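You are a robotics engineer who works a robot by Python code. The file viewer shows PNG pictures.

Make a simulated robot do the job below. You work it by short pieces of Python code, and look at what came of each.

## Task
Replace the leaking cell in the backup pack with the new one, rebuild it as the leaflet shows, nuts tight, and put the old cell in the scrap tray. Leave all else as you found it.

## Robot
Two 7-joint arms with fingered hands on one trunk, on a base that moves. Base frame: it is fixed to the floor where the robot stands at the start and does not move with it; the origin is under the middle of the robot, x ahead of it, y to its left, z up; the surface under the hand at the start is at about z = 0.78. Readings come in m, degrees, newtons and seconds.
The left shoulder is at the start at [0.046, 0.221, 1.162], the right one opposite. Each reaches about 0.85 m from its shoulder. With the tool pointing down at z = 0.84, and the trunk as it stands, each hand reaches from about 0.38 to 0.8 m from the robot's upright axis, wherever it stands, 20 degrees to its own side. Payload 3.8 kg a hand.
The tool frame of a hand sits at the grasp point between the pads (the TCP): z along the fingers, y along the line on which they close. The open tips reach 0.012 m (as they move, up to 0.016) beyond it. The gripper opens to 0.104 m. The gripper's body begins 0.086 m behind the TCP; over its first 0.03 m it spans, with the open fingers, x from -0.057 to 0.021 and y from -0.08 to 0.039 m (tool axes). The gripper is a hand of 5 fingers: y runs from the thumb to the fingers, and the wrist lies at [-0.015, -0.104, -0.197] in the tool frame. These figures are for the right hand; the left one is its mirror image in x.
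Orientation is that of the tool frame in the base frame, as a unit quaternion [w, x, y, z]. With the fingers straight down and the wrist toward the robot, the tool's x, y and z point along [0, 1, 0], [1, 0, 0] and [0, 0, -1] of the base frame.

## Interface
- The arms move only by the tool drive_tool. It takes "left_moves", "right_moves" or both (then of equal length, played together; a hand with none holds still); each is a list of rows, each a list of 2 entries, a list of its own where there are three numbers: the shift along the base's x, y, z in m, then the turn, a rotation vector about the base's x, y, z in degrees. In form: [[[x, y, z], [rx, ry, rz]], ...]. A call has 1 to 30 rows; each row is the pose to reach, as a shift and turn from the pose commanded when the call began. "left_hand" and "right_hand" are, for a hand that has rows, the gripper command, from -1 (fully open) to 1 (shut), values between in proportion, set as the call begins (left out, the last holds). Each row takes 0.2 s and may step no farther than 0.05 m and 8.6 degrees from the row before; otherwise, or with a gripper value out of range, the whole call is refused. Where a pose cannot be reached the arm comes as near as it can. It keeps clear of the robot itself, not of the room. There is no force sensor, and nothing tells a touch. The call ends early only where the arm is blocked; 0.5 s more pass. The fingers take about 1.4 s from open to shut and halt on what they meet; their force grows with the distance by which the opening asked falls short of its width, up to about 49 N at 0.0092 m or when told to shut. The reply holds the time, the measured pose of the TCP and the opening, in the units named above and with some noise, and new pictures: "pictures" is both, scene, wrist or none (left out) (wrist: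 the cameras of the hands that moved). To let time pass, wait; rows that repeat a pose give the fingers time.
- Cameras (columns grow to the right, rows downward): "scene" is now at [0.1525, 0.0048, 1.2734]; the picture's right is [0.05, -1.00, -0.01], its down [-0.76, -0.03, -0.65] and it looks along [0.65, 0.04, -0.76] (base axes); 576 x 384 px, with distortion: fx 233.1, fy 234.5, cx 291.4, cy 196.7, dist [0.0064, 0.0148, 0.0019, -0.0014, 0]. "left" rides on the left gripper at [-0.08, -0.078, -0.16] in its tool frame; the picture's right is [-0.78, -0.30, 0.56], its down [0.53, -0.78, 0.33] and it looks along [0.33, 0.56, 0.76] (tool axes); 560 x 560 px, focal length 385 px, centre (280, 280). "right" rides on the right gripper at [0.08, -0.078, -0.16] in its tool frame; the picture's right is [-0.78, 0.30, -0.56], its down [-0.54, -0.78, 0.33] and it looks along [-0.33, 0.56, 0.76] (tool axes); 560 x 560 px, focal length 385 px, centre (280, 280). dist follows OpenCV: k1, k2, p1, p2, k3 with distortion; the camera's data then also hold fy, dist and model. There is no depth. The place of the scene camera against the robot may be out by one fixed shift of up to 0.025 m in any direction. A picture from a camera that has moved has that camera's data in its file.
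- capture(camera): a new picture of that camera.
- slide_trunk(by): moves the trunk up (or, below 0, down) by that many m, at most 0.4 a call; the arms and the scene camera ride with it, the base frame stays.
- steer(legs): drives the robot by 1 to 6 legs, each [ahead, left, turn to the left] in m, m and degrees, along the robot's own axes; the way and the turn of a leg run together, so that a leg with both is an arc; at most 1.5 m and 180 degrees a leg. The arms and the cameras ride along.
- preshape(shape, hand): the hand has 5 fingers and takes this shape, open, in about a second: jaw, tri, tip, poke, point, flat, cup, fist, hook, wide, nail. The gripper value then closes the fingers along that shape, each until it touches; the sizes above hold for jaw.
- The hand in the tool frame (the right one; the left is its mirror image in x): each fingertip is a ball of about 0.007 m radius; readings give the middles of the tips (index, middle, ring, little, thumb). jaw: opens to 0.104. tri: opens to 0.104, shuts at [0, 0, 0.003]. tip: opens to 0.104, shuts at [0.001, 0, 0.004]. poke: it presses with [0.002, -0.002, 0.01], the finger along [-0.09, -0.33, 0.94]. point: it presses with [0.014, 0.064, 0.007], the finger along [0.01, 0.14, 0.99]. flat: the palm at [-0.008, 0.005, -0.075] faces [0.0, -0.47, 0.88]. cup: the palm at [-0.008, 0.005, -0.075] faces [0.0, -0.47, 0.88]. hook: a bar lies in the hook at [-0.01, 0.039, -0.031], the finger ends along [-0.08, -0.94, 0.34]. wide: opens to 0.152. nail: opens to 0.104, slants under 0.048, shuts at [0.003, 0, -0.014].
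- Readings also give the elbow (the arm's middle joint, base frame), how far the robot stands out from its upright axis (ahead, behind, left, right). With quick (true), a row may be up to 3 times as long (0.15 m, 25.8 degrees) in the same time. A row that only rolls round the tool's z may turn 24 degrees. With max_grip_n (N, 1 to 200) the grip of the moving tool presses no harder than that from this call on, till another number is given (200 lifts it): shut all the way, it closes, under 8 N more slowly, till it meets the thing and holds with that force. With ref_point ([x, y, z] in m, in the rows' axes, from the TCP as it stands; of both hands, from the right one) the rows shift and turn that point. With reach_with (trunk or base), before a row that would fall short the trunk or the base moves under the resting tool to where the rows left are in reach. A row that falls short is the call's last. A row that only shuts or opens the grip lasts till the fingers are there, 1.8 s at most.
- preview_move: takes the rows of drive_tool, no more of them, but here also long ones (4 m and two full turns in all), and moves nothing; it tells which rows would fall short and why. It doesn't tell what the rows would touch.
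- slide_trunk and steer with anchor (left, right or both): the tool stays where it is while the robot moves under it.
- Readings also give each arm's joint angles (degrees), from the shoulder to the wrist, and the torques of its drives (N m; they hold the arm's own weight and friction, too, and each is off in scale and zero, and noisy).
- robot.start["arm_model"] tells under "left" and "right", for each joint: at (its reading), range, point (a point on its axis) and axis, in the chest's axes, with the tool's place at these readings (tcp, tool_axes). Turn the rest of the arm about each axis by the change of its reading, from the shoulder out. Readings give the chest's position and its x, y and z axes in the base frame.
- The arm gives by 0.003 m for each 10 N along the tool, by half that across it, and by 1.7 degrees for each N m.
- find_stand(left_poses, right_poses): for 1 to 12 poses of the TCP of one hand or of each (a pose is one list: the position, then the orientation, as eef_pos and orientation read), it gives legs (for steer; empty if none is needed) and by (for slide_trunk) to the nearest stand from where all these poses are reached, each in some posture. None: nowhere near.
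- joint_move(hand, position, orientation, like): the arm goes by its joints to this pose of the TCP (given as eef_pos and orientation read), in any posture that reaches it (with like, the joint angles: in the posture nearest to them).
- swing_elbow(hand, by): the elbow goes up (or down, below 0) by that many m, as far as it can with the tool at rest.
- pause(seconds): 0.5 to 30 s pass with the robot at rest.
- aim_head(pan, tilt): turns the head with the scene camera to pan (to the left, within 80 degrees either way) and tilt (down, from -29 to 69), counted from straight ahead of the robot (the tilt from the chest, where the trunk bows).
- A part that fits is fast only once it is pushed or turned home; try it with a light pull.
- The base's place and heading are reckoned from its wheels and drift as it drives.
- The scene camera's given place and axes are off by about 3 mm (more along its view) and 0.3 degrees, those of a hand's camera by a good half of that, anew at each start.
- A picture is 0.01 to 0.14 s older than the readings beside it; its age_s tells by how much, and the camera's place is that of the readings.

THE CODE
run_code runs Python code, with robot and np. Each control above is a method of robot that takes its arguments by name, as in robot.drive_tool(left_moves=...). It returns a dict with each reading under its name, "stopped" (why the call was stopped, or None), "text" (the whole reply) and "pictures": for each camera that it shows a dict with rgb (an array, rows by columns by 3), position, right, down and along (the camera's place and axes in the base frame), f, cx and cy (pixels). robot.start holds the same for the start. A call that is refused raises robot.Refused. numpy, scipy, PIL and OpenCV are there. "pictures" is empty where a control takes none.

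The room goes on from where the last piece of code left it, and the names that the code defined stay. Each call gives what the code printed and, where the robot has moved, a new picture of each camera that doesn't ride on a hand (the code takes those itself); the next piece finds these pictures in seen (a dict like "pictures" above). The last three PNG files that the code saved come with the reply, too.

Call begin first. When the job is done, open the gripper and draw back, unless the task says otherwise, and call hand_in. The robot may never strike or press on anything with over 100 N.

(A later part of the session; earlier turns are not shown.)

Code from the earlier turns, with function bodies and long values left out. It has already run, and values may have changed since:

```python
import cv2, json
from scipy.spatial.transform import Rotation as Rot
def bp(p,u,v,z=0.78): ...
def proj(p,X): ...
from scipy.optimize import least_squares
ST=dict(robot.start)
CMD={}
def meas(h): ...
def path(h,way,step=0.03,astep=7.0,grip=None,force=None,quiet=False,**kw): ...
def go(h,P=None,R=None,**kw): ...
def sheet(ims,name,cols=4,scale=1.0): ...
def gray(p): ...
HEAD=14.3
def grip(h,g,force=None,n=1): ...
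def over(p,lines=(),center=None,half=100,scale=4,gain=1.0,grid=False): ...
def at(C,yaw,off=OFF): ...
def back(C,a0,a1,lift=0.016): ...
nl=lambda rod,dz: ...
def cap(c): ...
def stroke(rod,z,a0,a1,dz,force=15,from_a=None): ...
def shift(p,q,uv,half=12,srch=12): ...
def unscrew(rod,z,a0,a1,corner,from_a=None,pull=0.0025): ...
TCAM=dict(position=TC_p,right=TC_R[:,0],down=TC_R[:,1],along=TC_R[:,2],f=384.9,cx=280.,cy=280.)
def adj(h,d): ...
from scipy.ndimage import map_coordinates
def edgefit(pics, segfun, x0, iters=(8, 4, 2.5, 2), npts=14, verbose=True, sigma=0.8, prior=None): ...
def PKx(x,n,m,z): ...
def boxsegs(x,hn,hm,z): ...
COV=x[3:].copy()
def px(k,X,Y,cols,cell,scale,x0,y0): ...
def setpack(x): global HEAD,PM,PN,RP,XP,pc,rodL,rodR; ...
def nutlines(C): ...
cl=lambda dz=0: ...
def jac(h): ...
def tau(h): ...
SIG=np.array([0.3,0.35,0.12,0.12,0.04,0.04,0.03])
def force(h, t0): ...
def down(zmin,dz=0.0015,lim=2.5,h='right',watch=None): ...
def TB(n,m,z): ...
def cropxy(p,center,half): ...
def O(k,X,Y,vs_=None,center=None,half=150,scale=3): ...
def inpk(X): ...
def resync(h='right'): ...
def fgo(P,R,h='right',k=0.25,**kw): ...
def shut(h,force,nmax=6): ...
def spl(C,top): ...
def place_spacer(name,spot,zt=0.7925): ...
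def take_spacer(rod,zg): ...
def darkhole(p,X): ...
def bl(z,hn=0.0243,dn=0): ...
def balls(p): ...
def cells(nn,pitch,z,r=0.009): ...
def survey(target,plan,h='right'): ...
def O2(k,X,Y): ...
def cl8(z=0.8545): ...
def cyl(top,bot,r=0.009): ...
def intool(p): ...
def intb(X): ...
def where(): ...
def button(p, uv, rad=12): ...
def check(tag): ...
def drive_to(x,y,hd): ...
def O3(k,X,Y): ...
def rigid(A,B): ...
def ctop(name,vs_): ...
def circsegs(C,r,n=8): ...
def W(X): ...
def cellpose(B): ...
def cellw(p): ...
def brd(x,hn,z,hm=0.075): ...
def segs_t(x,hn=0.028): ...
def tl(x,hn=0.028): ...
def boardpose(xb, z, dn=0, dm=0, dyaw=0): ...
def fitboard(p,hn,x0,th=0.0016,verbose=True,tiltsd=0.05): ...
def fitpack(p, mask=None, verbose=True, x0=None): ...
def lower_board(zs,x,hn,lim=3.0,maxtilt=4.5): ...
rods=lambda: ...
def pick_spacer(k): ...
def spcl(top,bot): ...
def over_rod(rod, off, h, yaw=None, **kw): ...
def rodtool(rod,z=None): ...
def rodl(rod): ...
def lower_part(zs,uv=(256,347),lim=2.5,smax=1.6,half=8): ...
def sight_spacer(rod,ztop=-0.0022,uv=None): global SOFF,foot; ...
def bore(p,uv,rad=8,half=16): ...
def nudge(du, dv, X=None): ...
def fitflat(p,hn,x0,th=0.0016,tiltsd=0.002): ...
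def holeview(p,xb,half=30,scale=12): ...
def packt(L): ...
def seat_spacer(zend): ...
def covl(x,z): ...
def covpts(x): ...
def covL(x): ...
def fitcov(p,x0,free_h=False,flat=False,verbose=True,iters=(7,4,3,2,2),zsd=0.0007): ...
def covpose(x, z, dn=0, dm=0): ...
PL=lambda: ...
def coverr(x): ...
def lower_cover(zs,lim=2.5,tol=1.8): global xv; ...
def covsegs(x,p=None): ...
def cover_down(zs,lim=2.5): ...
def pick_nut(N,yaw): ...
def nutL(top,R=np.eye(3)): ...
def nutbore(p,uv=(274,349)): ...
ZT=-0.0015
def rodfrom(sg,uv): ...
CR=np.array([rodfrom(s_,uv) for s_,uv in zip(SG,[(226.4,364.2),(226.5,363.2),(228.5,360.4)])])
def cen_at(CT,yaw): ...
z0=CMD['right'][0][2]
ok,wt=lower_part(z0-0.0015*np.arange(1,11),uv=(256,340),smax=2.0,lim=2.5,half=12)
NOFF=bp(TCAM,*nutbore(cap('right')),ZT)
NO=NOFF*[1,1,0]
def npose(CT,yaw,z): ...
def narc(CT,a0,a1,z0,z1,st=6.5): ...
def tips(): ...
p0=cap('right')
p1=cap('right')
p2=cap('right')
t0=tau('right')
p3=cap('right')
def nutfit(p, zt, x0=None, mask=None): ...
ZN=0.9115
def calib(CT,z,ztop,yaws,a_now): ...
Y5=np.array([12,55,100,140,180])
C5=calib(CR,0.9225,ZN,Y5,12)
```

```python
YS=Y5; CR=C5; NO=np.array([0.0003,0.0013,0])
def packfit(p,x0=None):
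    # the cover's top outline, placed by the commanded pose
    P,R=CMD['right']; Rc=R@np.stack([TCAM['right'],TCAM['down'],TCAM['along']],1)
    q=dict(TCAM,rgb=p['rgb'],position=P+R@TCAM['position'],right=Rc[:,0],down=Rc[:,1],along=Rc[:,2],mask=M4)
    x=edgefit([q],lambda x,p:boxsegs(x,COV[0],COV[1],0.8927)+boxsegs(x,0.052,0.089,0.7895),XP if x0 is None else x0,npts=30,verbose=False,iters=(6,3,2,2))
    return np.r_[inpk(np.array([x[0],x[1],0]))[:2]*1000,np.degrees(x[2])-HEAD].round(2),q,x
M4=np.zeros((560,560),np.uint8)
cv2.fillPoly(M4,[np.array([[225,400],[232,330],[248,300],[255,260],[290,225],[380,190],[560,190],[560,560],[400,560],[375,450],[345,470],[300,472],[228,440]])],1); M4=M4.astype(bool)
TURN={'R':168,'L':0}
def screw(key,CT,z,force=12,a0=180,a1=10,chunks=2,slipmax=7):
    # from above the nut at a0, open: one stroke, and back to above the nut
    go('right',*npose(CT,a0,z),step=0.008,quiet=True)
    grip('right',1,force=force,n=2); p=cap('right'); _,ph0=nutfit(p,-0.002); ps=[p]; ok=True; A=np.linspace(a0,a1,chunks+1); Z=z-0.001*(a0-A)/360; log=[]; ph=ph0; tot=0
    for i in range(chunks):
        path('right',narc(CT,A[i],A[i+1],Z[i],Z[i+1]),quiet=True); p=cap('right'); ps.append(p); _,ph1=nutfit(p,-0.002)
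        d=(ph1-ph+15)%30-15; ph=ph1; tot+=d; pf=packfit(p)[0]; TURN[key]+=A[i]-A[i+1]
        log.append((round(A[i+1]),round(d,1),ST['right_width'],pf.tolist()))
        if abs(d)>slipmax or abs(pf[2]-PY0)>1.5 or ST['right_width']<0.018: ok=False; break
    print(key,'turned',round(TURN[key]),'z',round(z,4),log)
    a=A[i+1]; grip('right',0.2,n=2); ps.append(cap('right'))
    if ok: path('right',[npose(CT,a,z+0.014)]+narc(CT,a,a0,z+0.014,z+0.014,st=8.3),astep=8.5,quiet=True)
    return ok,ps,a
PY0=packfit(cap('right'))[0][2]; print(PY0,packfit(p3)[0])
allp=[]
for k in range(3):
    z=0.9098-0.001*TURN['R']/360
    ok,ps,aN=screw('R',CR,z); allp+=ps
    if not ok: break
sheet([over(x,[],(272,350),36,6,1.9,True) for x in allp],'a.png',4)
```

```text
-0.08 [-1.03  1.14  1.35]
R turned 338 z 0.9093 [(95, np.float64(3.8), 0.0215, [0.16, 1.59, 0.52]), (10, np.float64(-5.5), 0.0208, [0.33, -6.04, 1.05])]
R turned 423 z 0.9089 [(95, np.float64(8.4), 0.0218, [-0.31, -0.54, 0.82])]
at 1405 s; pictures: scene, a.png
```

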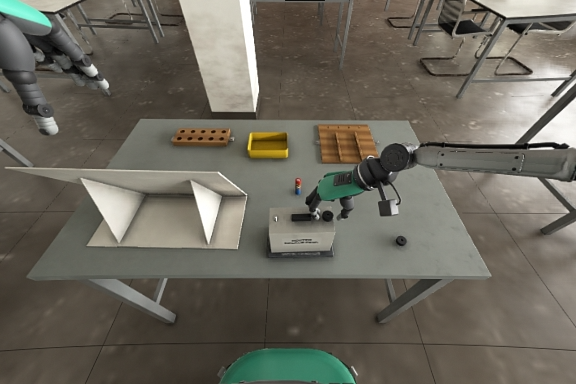

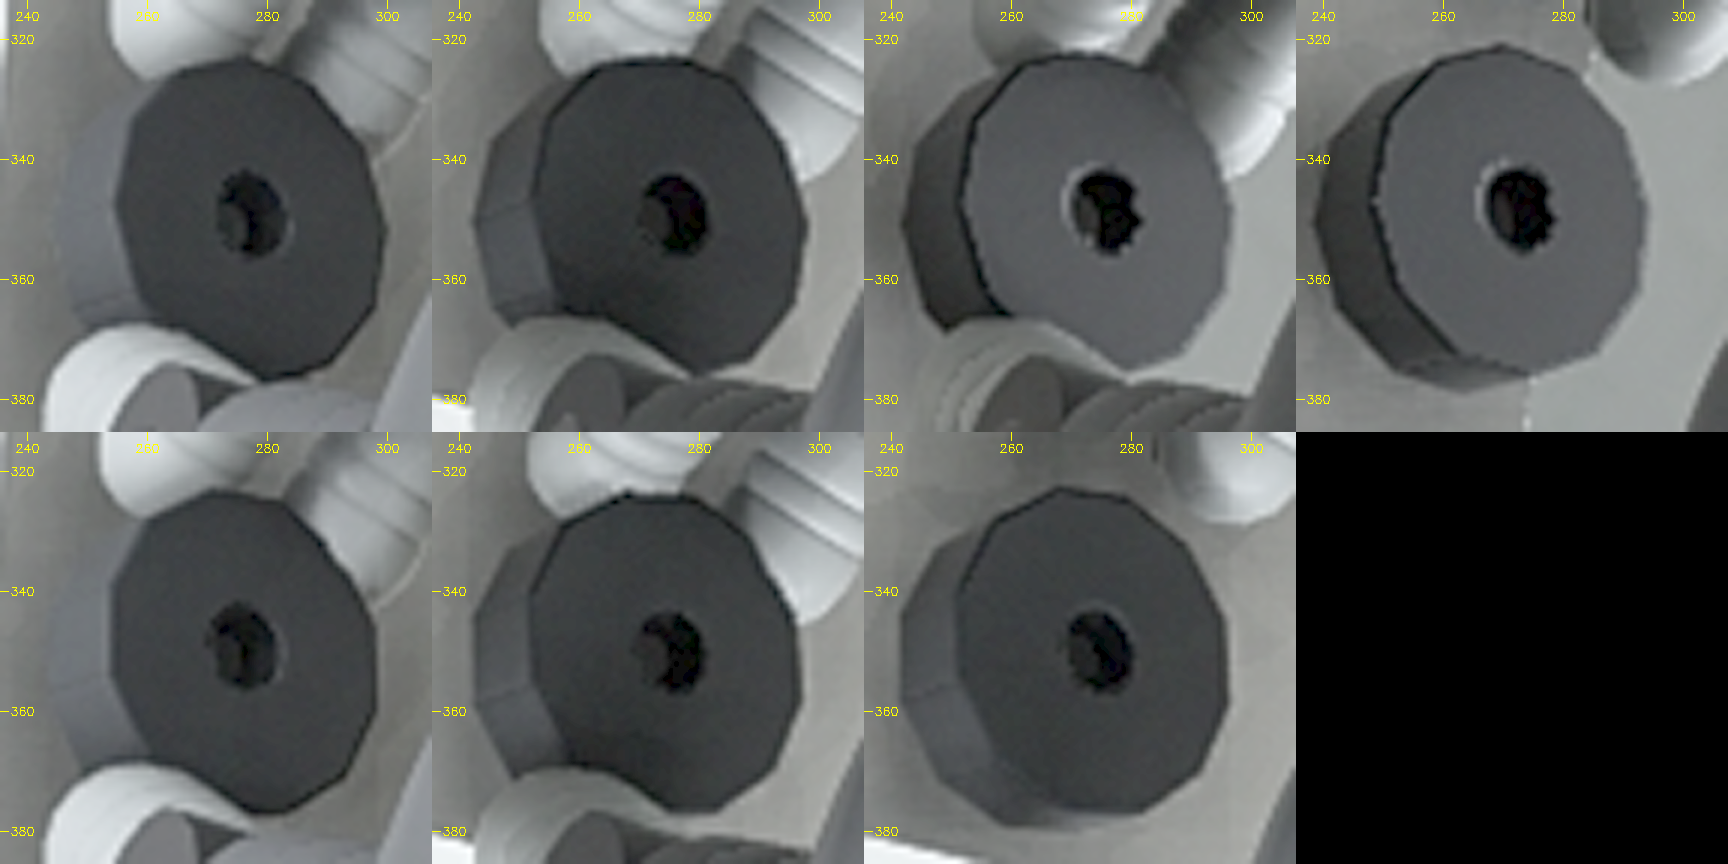

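```python
def nutfit(p,zt,c0=None):
    G=cv2.GaussianBlur(np.log(p['rgb'].astype(np.float32).mean(2)+12),(0,0),0.7)
    if c0 is None: c0=np.array([NO[0],NO[1],zt])
    uv0=proj(TCAM,c0); Jm=np.stack([(proj(TCAM,c0+d)-uv0) for d in ([0.001,0,0],[0,0.001,0])],1)
    t=np.linspace(0.06,0.94,8); g1=np.arange(-5,5.01,0.5); D=np.array([(a,b) for a in g1 for b in g1]); S=[]
    A=np.arange(0,30,1.0)
    for a in A:
        ang=np.radians(a+30*np.arange(13)); V=c0+NR*np.stack([np.cos(ang),np.sin(ang),0*ang],1)
        X=np.concatenate([V[i]+np.outer(t,V[i+1]-V[i]) for i in range(12)]); rr=X-c0; rr/=np.linalg.norm(rr,axis=1)[:,None]
        ui=proj(TCAM,X-0.0004*rr)[None]+D[:,None]; uo=proj(TCAM,X+0.0004*rr)[None]+D[:,None]
        g=np.abs(map_coordinates(G,[uo[...,1],uo[...,0]],order=1)-map_coordinates(G,[ui[...,1],ui[...,0]],order=1))
        S.append(np.sqrt(g).sum(1))
    S=np.array(S); i,j=np.unravel_index(np.argmax(S),S.shape); d=np.linalg.solve(Jm,D[j])*0.001
    sc=S[:,j]; ph=np.angle((sc*np.exp(2j*np.pi*np.arange(30)/30)).sum())
    return c0+[d[0],d[1],0],(np.degrees(ph)/12)%30
NR=0.0133
def poly(c,a): ang=np.radians(a+30*np.arange(13)); return c+NR*np.stack([np.cos(ang),np.sin(ang),0*ang],1)
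ims=[]
for p in allp+[p0]:
    c_,a_=nutfit(p,-0.002); print((c_*1000).round(1),round(a_,1)); ims.append(over(intool(p),[poly(c_,a_)],(272,350),36,6,1.9,True))
sheet(ims,'a.png',4)
```

```text
[-1.7  2.7 -2. ] 5.9
[-0.5  2.6 -2. ] 2.3
[ 0.1  2.3 -2. ] 2.7
[ 1.8  1.9 -2. ] 3.1
[-1.  2. -2.] 24.1
[-0.1  1.8 -2. ] 18.0
[-0.1  1.2 -2. ] 23.2
[ 0.5  1.8 -2. ] 21.5
at 1405 s; pictures: a.png
```

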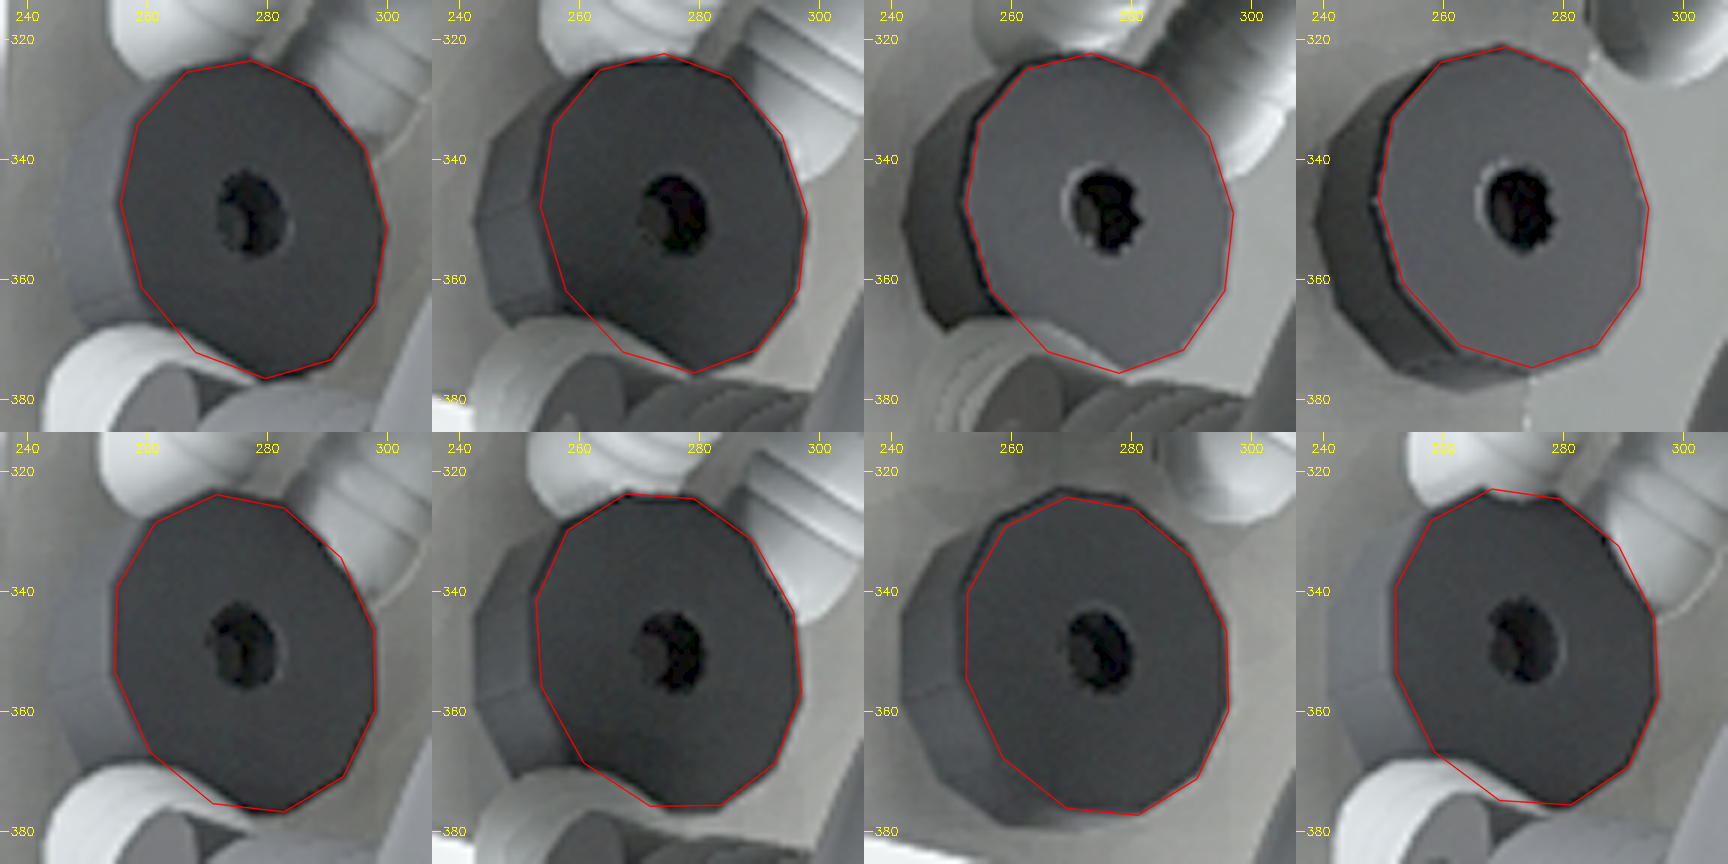

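```python
z=0.9098-0.001*TURN['R']/360
path('right',[npose(CR,aN,z+0.014)]+narc(CR,aN,180,z+0.014,z+0.014,st=8.3),astep=8.5,quiet=True)
PY0=0.5
allp=[]
for k in range(4):
    z=0.9098-0.001*TURN['R']/360
    ok,ps,aN=screw('R',CR,z,slipmax=11); allp+=ps
    if not ok: break
sheet([over(x,[],(272,350),36,6,1.9,True) for x in allp],'a.png',4)
```

```text
R turned 593 z 0.9086 [(95, np.float64(-4.9), 0.0197, [0.62, -0.63, 0.68]), (10, np.float64(-0.8), 0.0195, [-0.33, -4.35, 0.34])]
R turned 763 z 0.9082 [(95, np.float64(7.0), 0.0189, [0.18, -0.56, 0.26]), (10, np.float64(7.8), 0.0193, [0.19, -3.72, 0.24])]
R turned 848 z 0.9077 [(95, np.float64(13.7), 0.0203, [0.1, 0.07, 0.8])]
at 1449 s; pictures: scene, a.png
```

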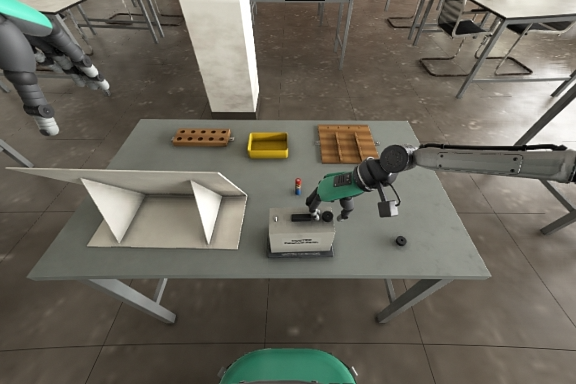

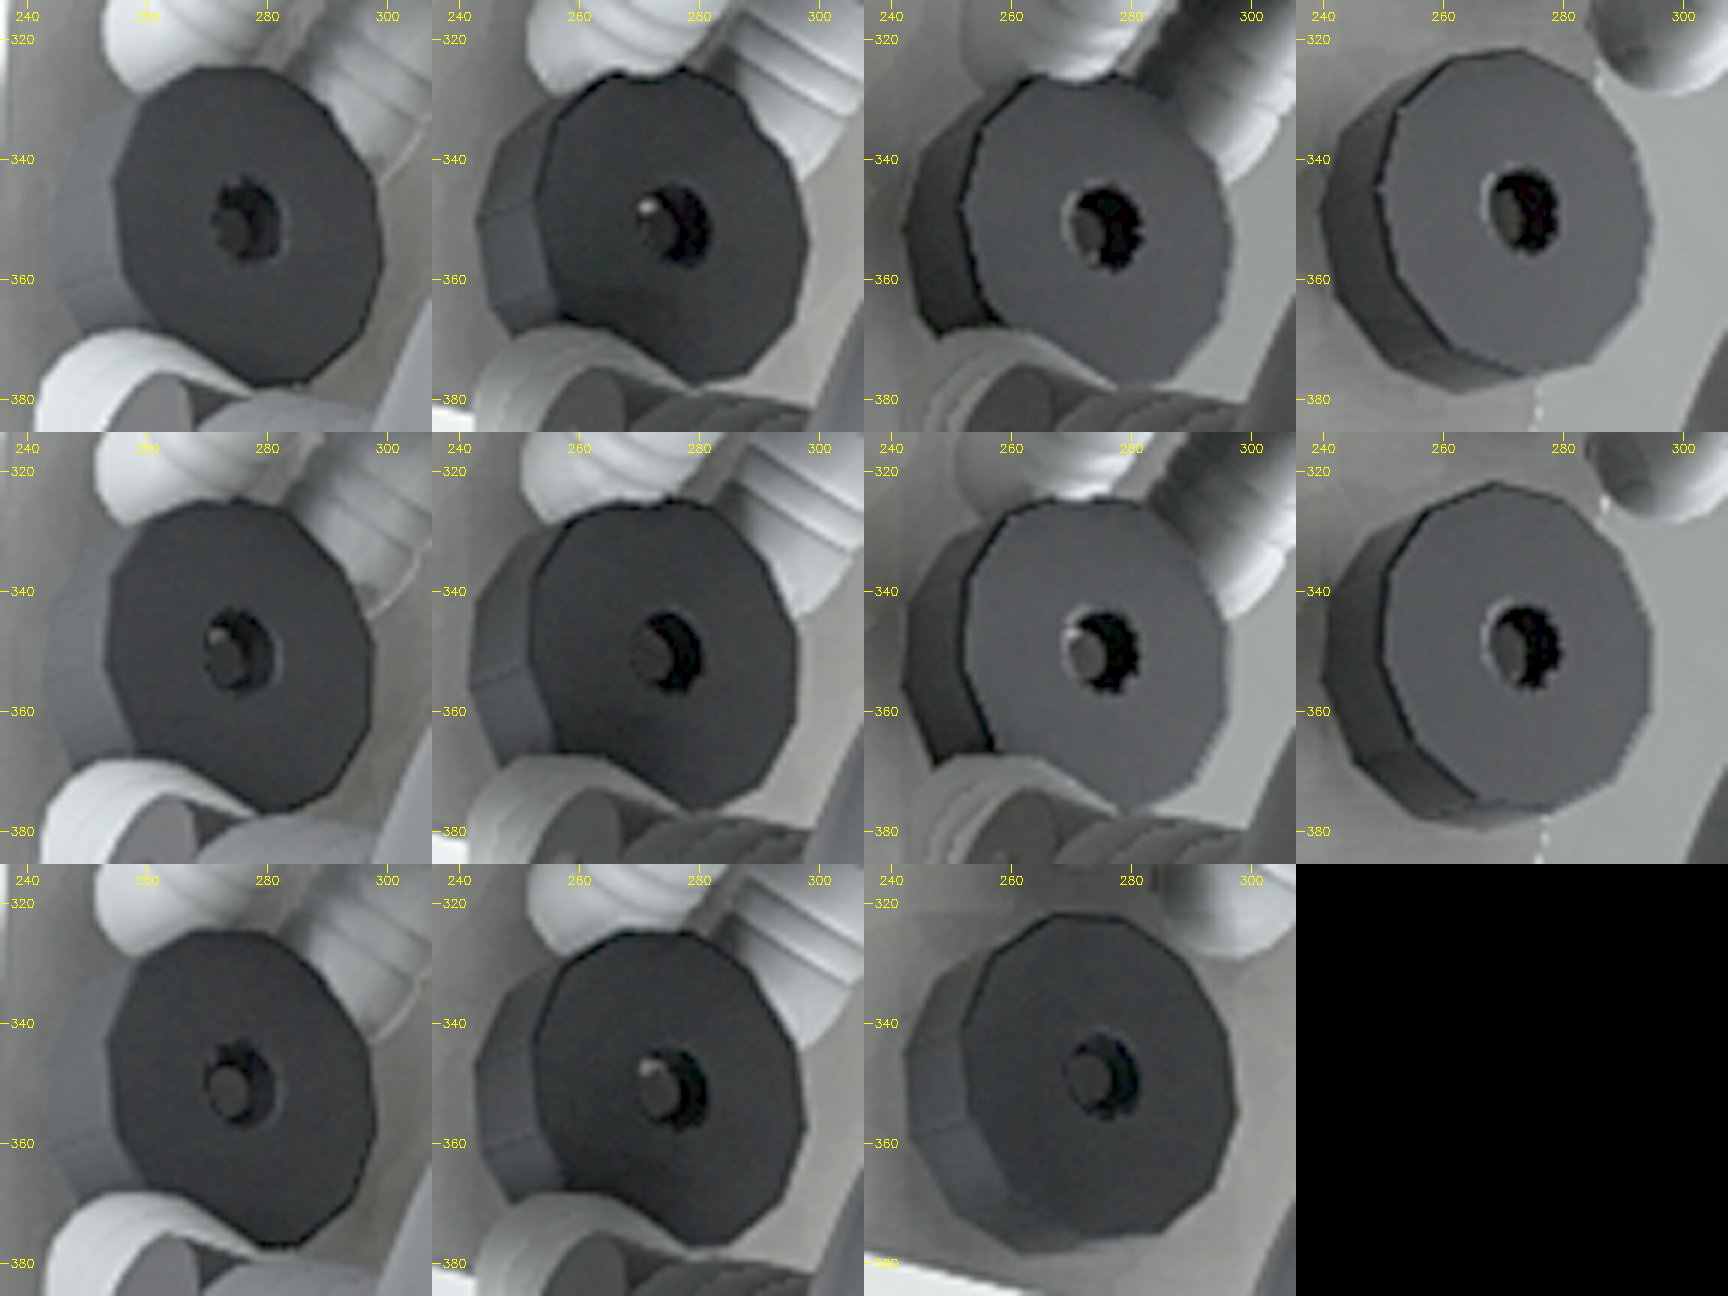

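```python
def nutfit(p,zt,c0=None):
    G=cv2.GaussianBlur(np.log(p['rgb'].astype(np.float32).mean(2)+12),(0,0),0.6); gy,gx=np.gradient(G)
    if c0 is None: c0=np.array([NO[0],NO[1],zt])
    uv0=proj(TCAM,c0); Jm=np.stack([(proj(TCAM,c0+d)-uv0) for d in ([0.001,0,0],[0,0.001,0])],1)
    t=np.linspace(0.1,0.9,8); g1=np.arange(-5,5.01,0.5); D=np.array([(a,b) for a in g1 for b in g1]); S=[]
    A=np.arange(0,30,1.0)
    for a in A:
        ang=np.radians(a+30*np.arange(13)); V=proj(TCAM,c0+NR*np.stack([np.cos(ang),np.sin(ang),0*ang],1))
        X=np.concatenate([V[i]+np.outer(t,V[i+1]-V[i]) for i in range(12)]); T=np.repeat(np.diff(V,axis=0),8,0); T/=np.linalg.norm(T,axis=1)[:,None]
        U=X[None]+D[:,None]; ax_=map_coordinates(gx,[U[...,1],U[...,0]],order=1); ay_=map_coordinates(gy,[U[...,1],U[...,0]],order=1)
        mag=np.hypot(ax_,ay_)+1e-6; sn=(ax_*T[:,0]+ay_*T[:,1])/mag
        S.append((np.minimum(mag,0.15)*np.exp(-(sn/0.15)**2)).sum(1))
    S=np.array(S); i,j=np.unravel_index(np.argmax(S),S.shape); d=np.linalg.solve(Jm,D[j])*0.001
    return c0+[d[0],d[1],0],A[i]
for p in allp:
    c_,a_=nutfit(p,-0.002); print((c_*1000).round(1),round(a_,1))
```

```text
[-1.5  1.7 -2. ] 15.0
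[-0.8  1.  -2. ] 8.0
[-1.   1.2 -2. ] 9.0
[ 0.9  2.1 -2. ] 9.0
[-0.8  1.6 -2. ] 29.0
[ 0.6  1.2 -2. ] 27.0
[-0.1  1.8 -2. ] 27.0
[ 1.1  1.7 -2. ] 27.0
[-1.1  1.8 -2. ] 16.0
[-0.1  1.2 -2. ] 17.0
[-0.   2.1 -2. ] 16.0
at 1449 s; pictures: none, as the robot has not moved
```

```python
z=0.9098-0.001*TURN['R']/360
path('right',[npose(CR,aN,z+0.014)]+narc(CR,aN,180,z+0.014,z+0.014,st=8.3),astep=8.5,quiet=True)
allp=[]
for k,ch in enumerate((2,3,6)):
    z=max(0.9098-0.001*TURN['R']/360,0.9062)
    ok,ps,aN=screw('R',CR,z,slipmax=9,chunks=ch); allp+=ps
    if not ok: break
sheet([over(x,[],(272,350),36,5,1.9,True) for x in allp],'a.png',5)
```

```text
R turned 1018 z 0.9074 [(95, np.float64(0.0), 0.0205, [-0.67, 1.38, 0.42]), (10, np.float64(-3.0), 0.0208, [-0.51, -2.56, 0.86])]
R turned 1188 z 0.907 [(123, np.float64(-3.0), 0.0201, [0.04, 1.04, -0.17]), (67, np.float64(-5.0), 0.0185, [0.51, -0.38, 0.3]), (10, np.float64(4.0), 0.0174, [-1.4, -2.57, 0.94])]
at 1481 s; pictures: scene, a.png
```

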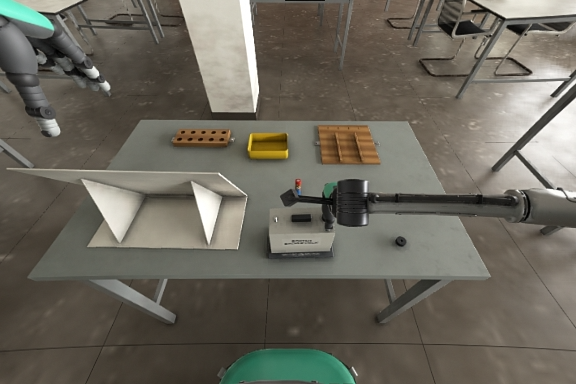

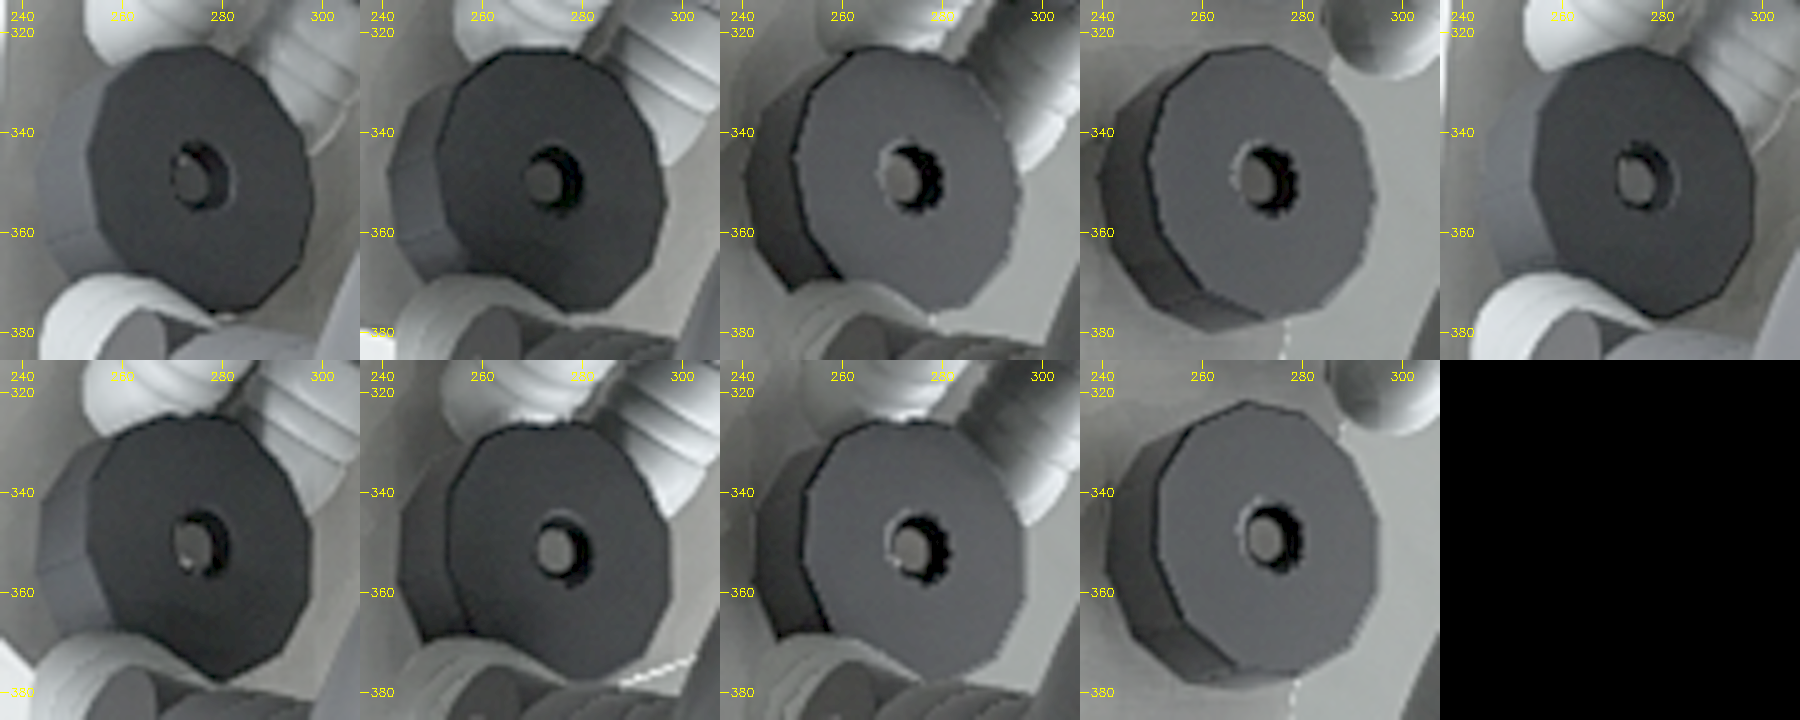

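```python
def screw(key,CT,z,force=12,a0=180,a1=10,chunks=2,slipmax=9,wmin=0.016,verbose=False,dz=True):
    go('right',*npose(CT,a0,z),step=0.008,quiet=True)
    grip('right',1,force=force,n=2); p=cap('right'); _,ph0=nutfit(p,-0.002); ps=[p]; ok=True; A=np.linspace(a0,a1,chunks+1); Z=z-0.001*(a0-A)/360*dz; log=[]; ph=ph0; tot=0
    for i in range(chunks):
        path('right',narc(CT,A[i],A[i+1],Z[i],Z[i+1]),quiet=True); p=cap('right'); ps.append(p); c_,ph1=nutfit(p,-0.002)
        d=(ph1-ph+18)%30-18; ph=ph1; tot+=d; pf=packfit(p)[0]; TURN[key]+=A[i]-A[i+1]
        ae=np.degrees(Rot.from_matrix(meas('right')[1]@CMD['right'][1].T).as_rotvec())
        print('  yaw',round(A[i+1]),'slip',round(d),'tot',round(tot),'w',ST['right_width'],'nut',(c_[:2]*1000).round(1),'pack',pf.tolist(),'aerr',ae.round(1),'t7',ST['right_joint torques'][4:])
        if abs(d)>slipmax or abs(tot)>slipmax+5 or abs(pf[2]-PY0)>1.5 or ST['right_width']<wmin: ok=False; break
    print(key,'turned',round(TURN[key]),'z',round(z,4),tips())
    a=A[i+1]; grip('right',0.2,n=2); ps.append(cap('right'))
    if ok: reset(CT,a,z,a0)
    return ok,ps,a
def reset(CT,a,z,a0=180): path('right',[npose(CT,a,z+0.014)]+narc(CT,a,a0,z+0.014,z+0.014,st=8.3),astep=8.5,quiet=True)
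reset(CR,aN,0.906)
ok,ps,aN=screw('R',CR,0.9060,chunks=8,dz=False)
sheet([over(x,[],(272,350),36,5,1.9,True) for x in ps],'a.png',5)
```

```text
yaw 159 slip 2 tot 2 w 0.0193 nut [-1.3  3. ] pack [-1.5, 1.86, -0.11] aerr [-0.2 -0.1  0.3] t7 [1.22, -0.2, 0.07]
  yaw 138 slip -2 tot 0 w 0.019 nut [-1.1  2.6] pack [3.29, 1.71, -0.12] aerr [-0.3  0.   0.1] t7 [1.06, 0.14, -0.07]
  yaw 116 slip 0 tot 0 w 0.0201 nut [-1.2  2.4] pack [0.53, 1.77, -0.21] aerr [-0.1 -0.   0.3] t7 [0.83, 0.53, 0.01]
  yaw 95 slip -2 tot -2 w 0.0192 nut [-1.2  2.4] pack [1.19, 2.1, 0.31] aerr [0.  0.  0.3] t7 [0.28, 0.92, 0.06]
  yaw 74 slip 0 tot -2 w 0.0184 nut [-1.2  2.4] pack [0.82, 0.88, 0.73] aerr [0. 0. 0.] t7 [-0.07, 0.74, 0.03]
  yaw 52 slip 0 tot -2 w 0.0191 nut [-1.2  2.4] pack [0.44, 0.88, 0.99] aerr [ 0.1 -0.  -0.1] t7 [-0.78, 0.46, -0.07]
  yaw 31 slip 0 tot -2 w 0.0201 nut [-1.1  2.6] pack [0.71, -0.61, 0.68] aerr [0.  0.  0.3] t7 [-1.17, -0.17, -0.03]
  yaw 10 slip 0 tot -2 w 0.0205 nut [-0.4  2. ] pack [0.05, -1.8, 0.92] aerr [-0.2 -0.   0.1] t7 [-1.47, -0.68, 0.04]
R turned 1358 z 0.906 [[0.0094, 0.0159, 0.0035], [-0.0086, 0.0181, 0.0039], [0.0001, -0.0171, 0.0026]]
at 1507 s; pictures: scene, a.png
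```

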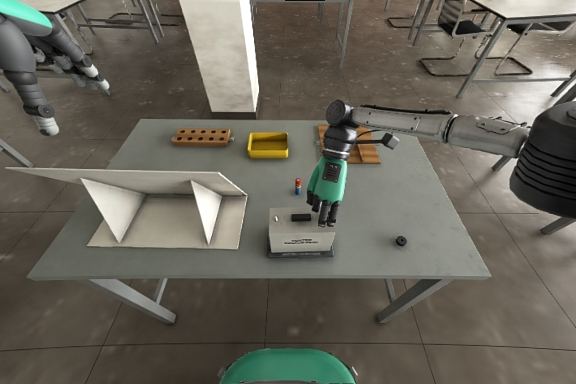

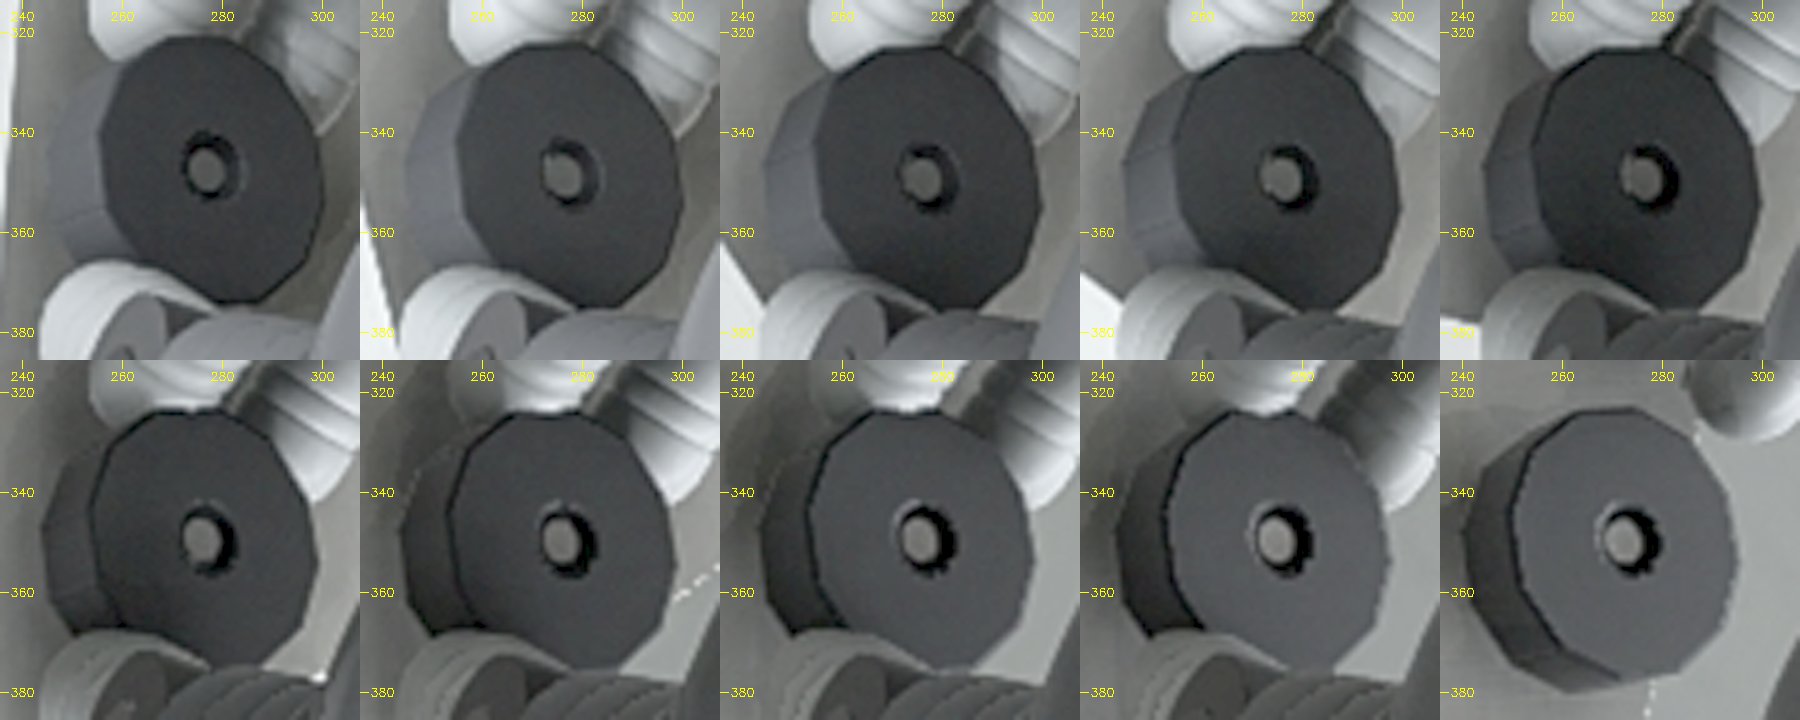

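```python
ok,ps,aN=screw('R',CR,0.9058,chunks=10,dz=False)
sheet([over(x,[],(272,350),36,5,1.9,True) for x in ps],'a.png',5)
```

```text
yaw 163 slip -1 tot -1 w 0.0215 nut [-0.7  2.1] pack [-0.87, 0.93, -0.56] aerr [-0.  -0.2  0.3] t7 [0.56, -0.28, 0.1]
  yaw 146 slip -1 tot -2 w 0.0212 nut [-0.5  1.7] pack [0.1, 1.06, -0.12] aerr [-0.3 -0.   0.2] t7 [0.84, -0.26, 0.04]
  yaw 129 slip -2 tot -4 w 0.0212 nut [0.1 1.7] pack [2.63, 0.97, -0.54] aerr [ 0.  -0.1  0.2] t7 [0.65, -0.02, 0.11]
  yaw 112 slip -1 tot -5 w 0.0211 nut [0.4 1.5] pack [0.6, 1.35, -0.53] aerr [-0.   0.1  0.4] t7 [0.43, 0.34, 0.08]
  yaw 95 slip 0 tot -5 w 0.021 nut [0.7 1.4] pack [0.76, 1.66, 0.26] aerr [-0.2 -0.1  0. ] t7 [0.34, 0.7, 0.04]
  yaw 78 slip -5 tot -10 w 0.022 nut [-0.1  1.2] pack [0.25, 1.31, 0.56] aerr [-0.1  0.   0.2] t7 [0.0, 0.68, 0.16]
  yaw 61 slip -3 tot -13 w 0.0203 nut [0.1 1.7] pack [0.49, 1.27, 0.57] aerr [-0.1  0.   0.5] t7 [-0.04, 0.48, 0.08]
  yaw 44 slip -2 tot -15 w 0.0211 nut [0.8 1.9] pack [0.5, 1.31, 0.34] aerr [ 0.1 -0.2  0.3] t7 [-0.43, 0.52, 0.33]
R turned 1494 z 0.9058 [[0.0096, 0.0172, 0.0021], [-0.009, 0.0169, 0.0046], [-0.0014, -0.0174, 0.0039]]
at 1520 s; pictures: scene, a.png
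```

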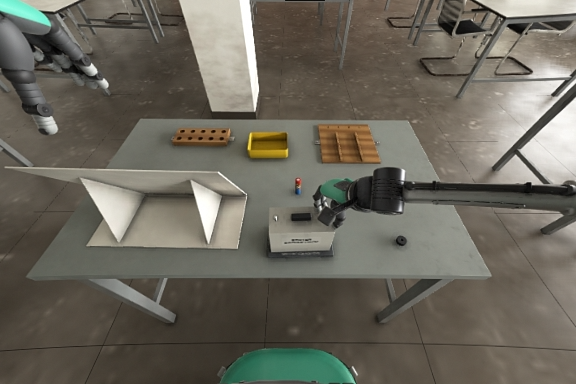

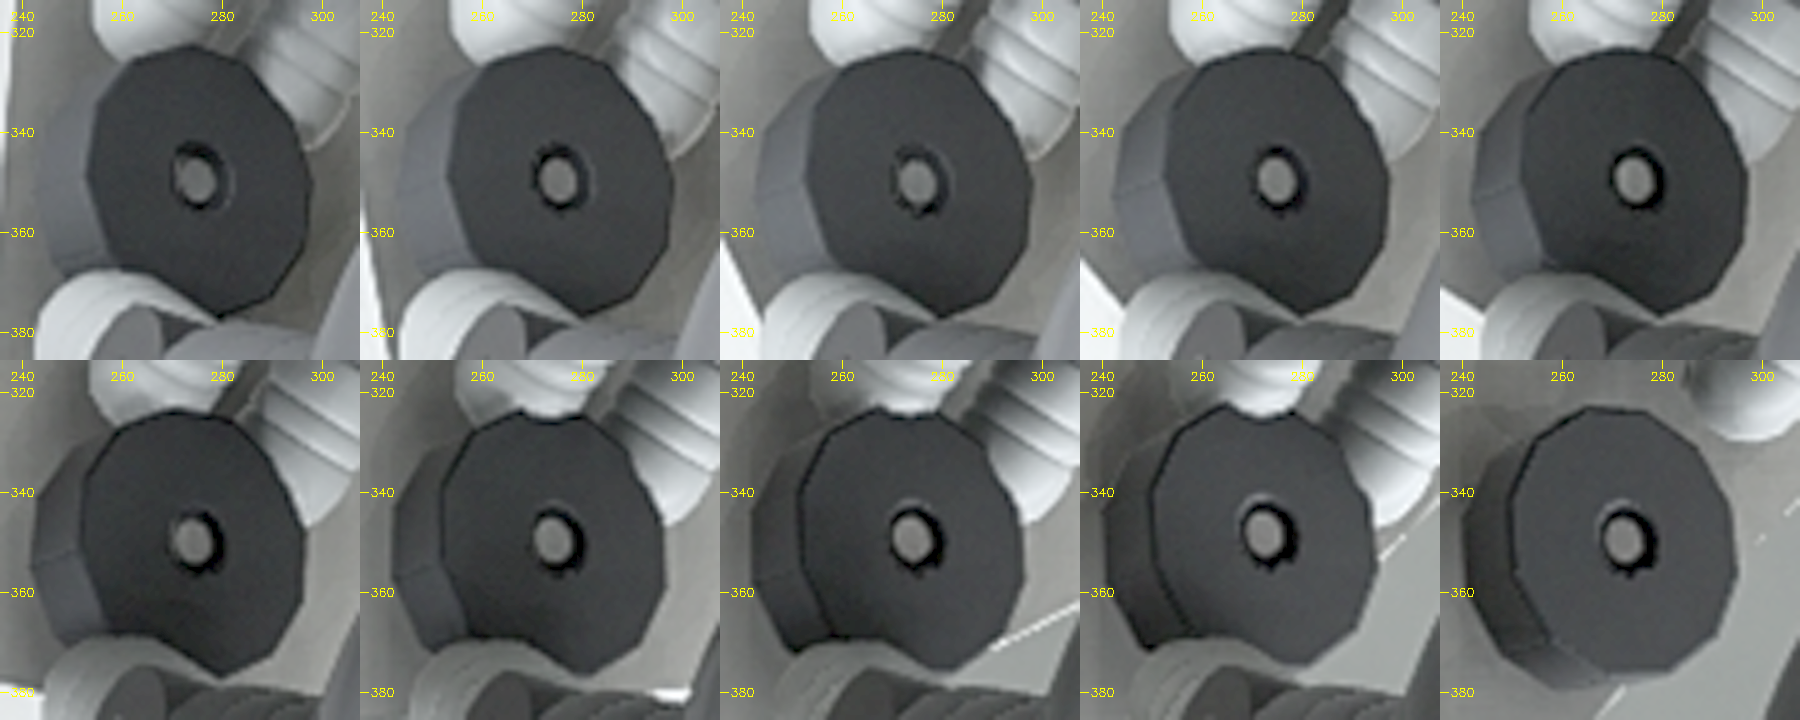

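```python
def relmove(p,q):
    # small motion of the hand between two pictures, from the static scene
    a=gray(p).astype(np.uint8); b=gray(q).astype(np.uint8); m=(~M4).astype(np.uint8); m[:200,330:]=0
    pts=cv2.goodFeaturesToTrack(a,200,0.01,8,mask=m); nx,st,_=cv2.calcOpticalFlowPyrLK(a,b,pts,None,winSize=(15,15),maxLevel=2)
    pts=pts[st[:,0]==1,0]; nx=nx[st[:,0]==1,0]
    P,R=CMD['right']; X=[]
    for u,v in pts:
        w=inpk(P+R@bp(TCAM,u,v,P[2]-0.895)); zt=0.895 if (abs(w[0])<0.04 and abs(w[1])<0.082) else 0.785
        X.append(bp(TCAM,u,v,P[2]-zt))
    X=np.array(X); ok=np.linalg.norm(X,axis=1)<0.6
    f=lambda x:(proj(TCAM,Rot.from_rotvec(x[3:]).apply(X[ok])+x[:3])-nx[ok]).ravel()
    so=least_squares(f,np.zeros(6),loss='cauchy',f_scale=0.3,x_scale=[.001]*3+[.005]*3)
    return (so.x[:3]*1000).round(2),np.degrees(so.x[3:]).round(2),int(ok.sum()),np.median(np.abs(so.fun)).round(2)
print(relmove(ps[-2],ps[-1])); print(packfit(ps[-2])[0],packfit(ps[-1])[0]); print(tau('right'))
sheet([ps[-2],ps[-1]],'a.png',2,1.6)
```

```text
(array([-0.39, -0.53,  0.38]), array([-0.24, -0.14, -0.42]), 85, np.float64(0.2))
[0.5  1.31 0.34] [-0.61  0.56  0.94]
[13.44  1.41  8.21  1.64 -0.42  0.23  0.  ]
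at 1520 s; pictures: a.png
```

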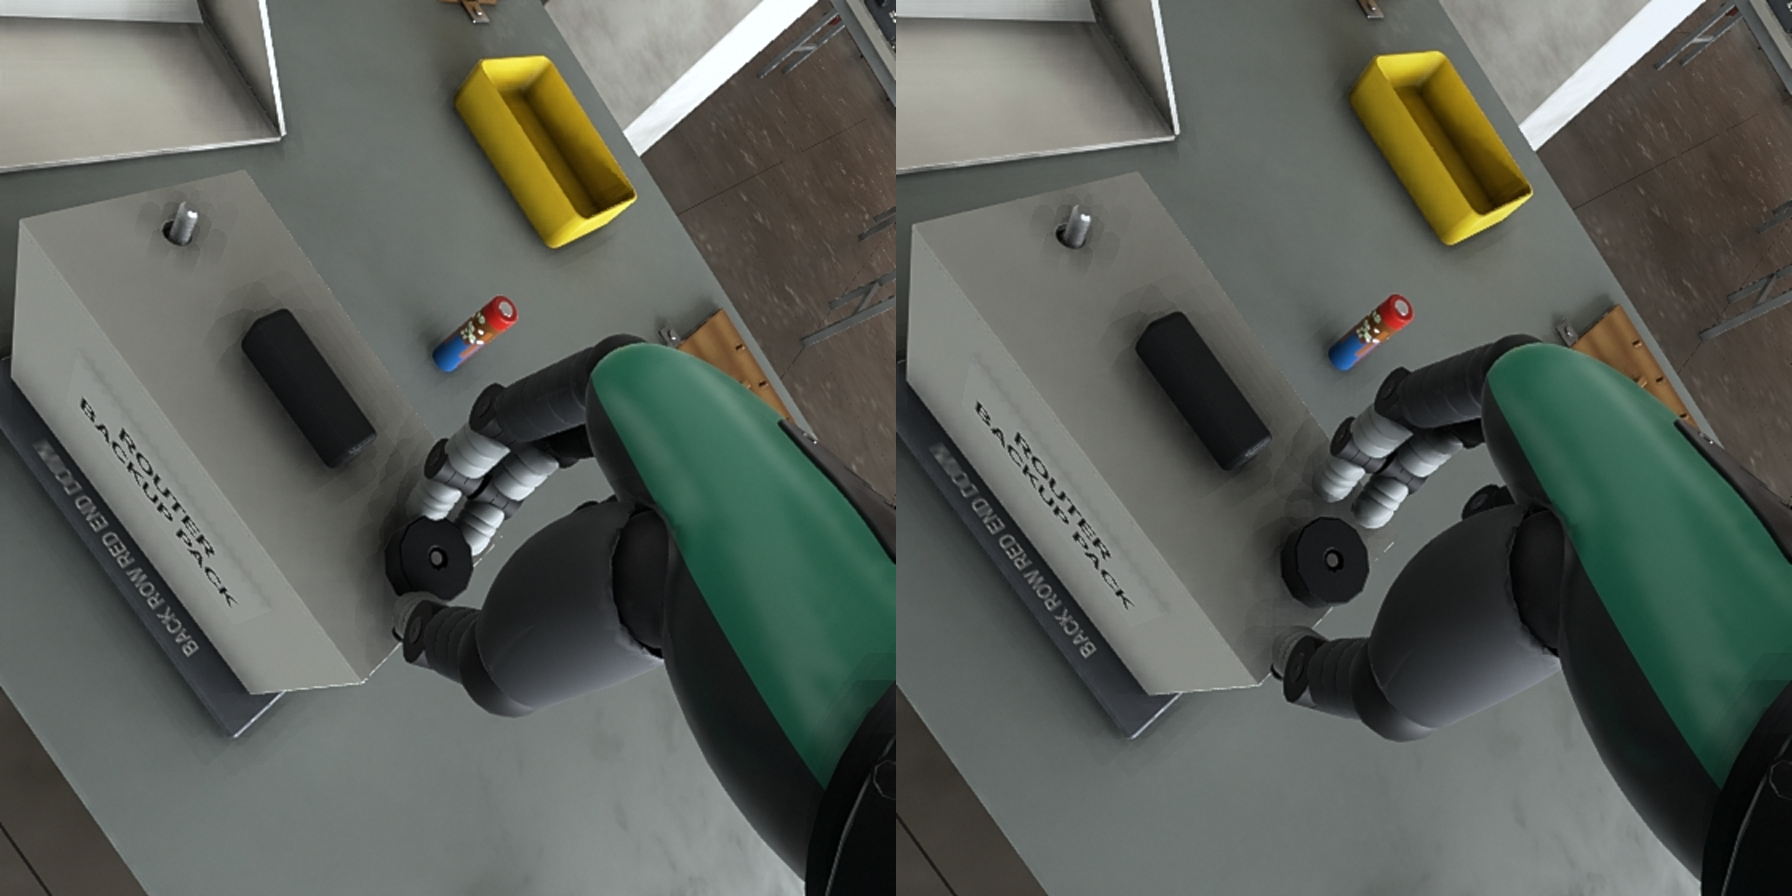

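```python
def tighten(key,CT,z,a0,n,force=20,st=7,slipmax=14,packmax=1.2,wmin=0.016):
    go('right',*npose(CT,a0,z),step=0.008,quiet=True)
    pr=cap('right'); y0=packfit(pr)[0][2]; c_,ph=nutfit(pr,-0.002); t70=tau('right')[6]; print('open',ph,packfit(pr)[0])
    grip('right',1,force=force,n=3); p=cap('right'); _,ph1=nutfit(p,-0.002); ps=[pr,p]; tot=0; ph=ph1; a=a0
    for i in range(n):
        go('right',*npose(CT,a-st,z),quiet=True); a-=st; p=cap('right'); ps.append(p); c_,ph1=nutfit(p,-0.002)
        d=(ph1-ph+18)%30-18; ph=ph1; tot+=d; pf=packfit(p)[0]
        ae=np.degrees(Rot.from_matrix(meas('right')[1]@CMD['right'][1].T).as_rotvec())
        print('  yaw',round(a),'slip',round(d),'tot',round(tot),'w',ST['right_width'],'nut',(c_[:2]*1000).round(1),'pack',pf.tolist(),'aerr',ae.round(1),'t7',round(tau('right')[6]-t70,2))
        if abs(tot)>slipmax or abs(pf[2]-y0)>packmax+0.6 or ST['right_width']<wmin: break
    print(tips()); grip('right',0.2,n=3); q=cap('right'); ps.append(q); _,ph1=nutfit(q,-0.002); tot+=(ph1-ph+15)%30-15
    print('nut turned about',round(a0-a+tot),'spring back',relmove(p,q),'pack',packfit(q)[0]); TURN[key]+=a0-a+tot
    return ps,a
reset(CR,aN,0.9058,a0=100)
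ps,aN=tighten('R',CR,0.9058,100,8)
sheet([over(x,[],(272,350),36,5,1.9,True) for x in ps],'a.png',5)
```

```text
open 14.0 [-0.86  1.84  0.7 ]
  yaw 93 slip -6 tot -6 w 0.0187 nut [-0.3  1.4] pack [0.46, 2.05, 0.73] aerr [-0.3 -0.2  0.3] t7 0.0
  yaw 86 slip -4 tot -10 w 0.017 nut [-0.2  1.6] pack [0.96, 1.91, 0.2] aerr [-0.2 -0.2  0.4] t7 0.18
  yaw 79 slip -1 tot -11 w 0.017 nut [0.1 1.7] pack [1.18, 1.83, 0.09] aerr [-0.1  0.   0.3] t7 0.2
  yaw 72 slip 4 tot -7 w 0.0171 nut [-0.2  2.4] pack [1.44, 1.59, 0.05] aerr [-0.1  0.   0.5] t7 0.28
  yaw 65 slip -6 tot -13 w 0.0171 nut [0.4 1.5] pack [0.8, 1.65, 0.53] aerr [-0.1 -0.1  0.4] t7 0.19
  yaw 58 slip 4 tot -9 w 0.0173 nut [0.2 1.9] pack [1.18, 1.95, 0.19] aerr [-0.1  0.   0.6] t7 0.25
  yaw 51 slip -1 tot -10 w 0.0173 nut [0.3 2.1] pack [0.59, 1.49, 0.61] aerr [-0.2  0.2  0.4] t7 0.31
  yaw 44 slip 0 tot -10 w 0.0171 nut [0.3 2.1] pack [1.63, 1.12, -0.32] aerr [-0.2  0.2  0.8] t7 0.28
[[0.0087, 0.0171, 0.0036], [-0.0098, 0.016, 0.004], [-0.0008, -0.0168, 0.0033]]
nut turned about 45 spring back (array([-0.39, -0.1 ,  0.08]), array([ 0.01,  0.01, -0.94]), 77, np.float64(0.19)) pack [0.59 0.81 0.66]
at 1531 s; pictures: scene, a.png
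```

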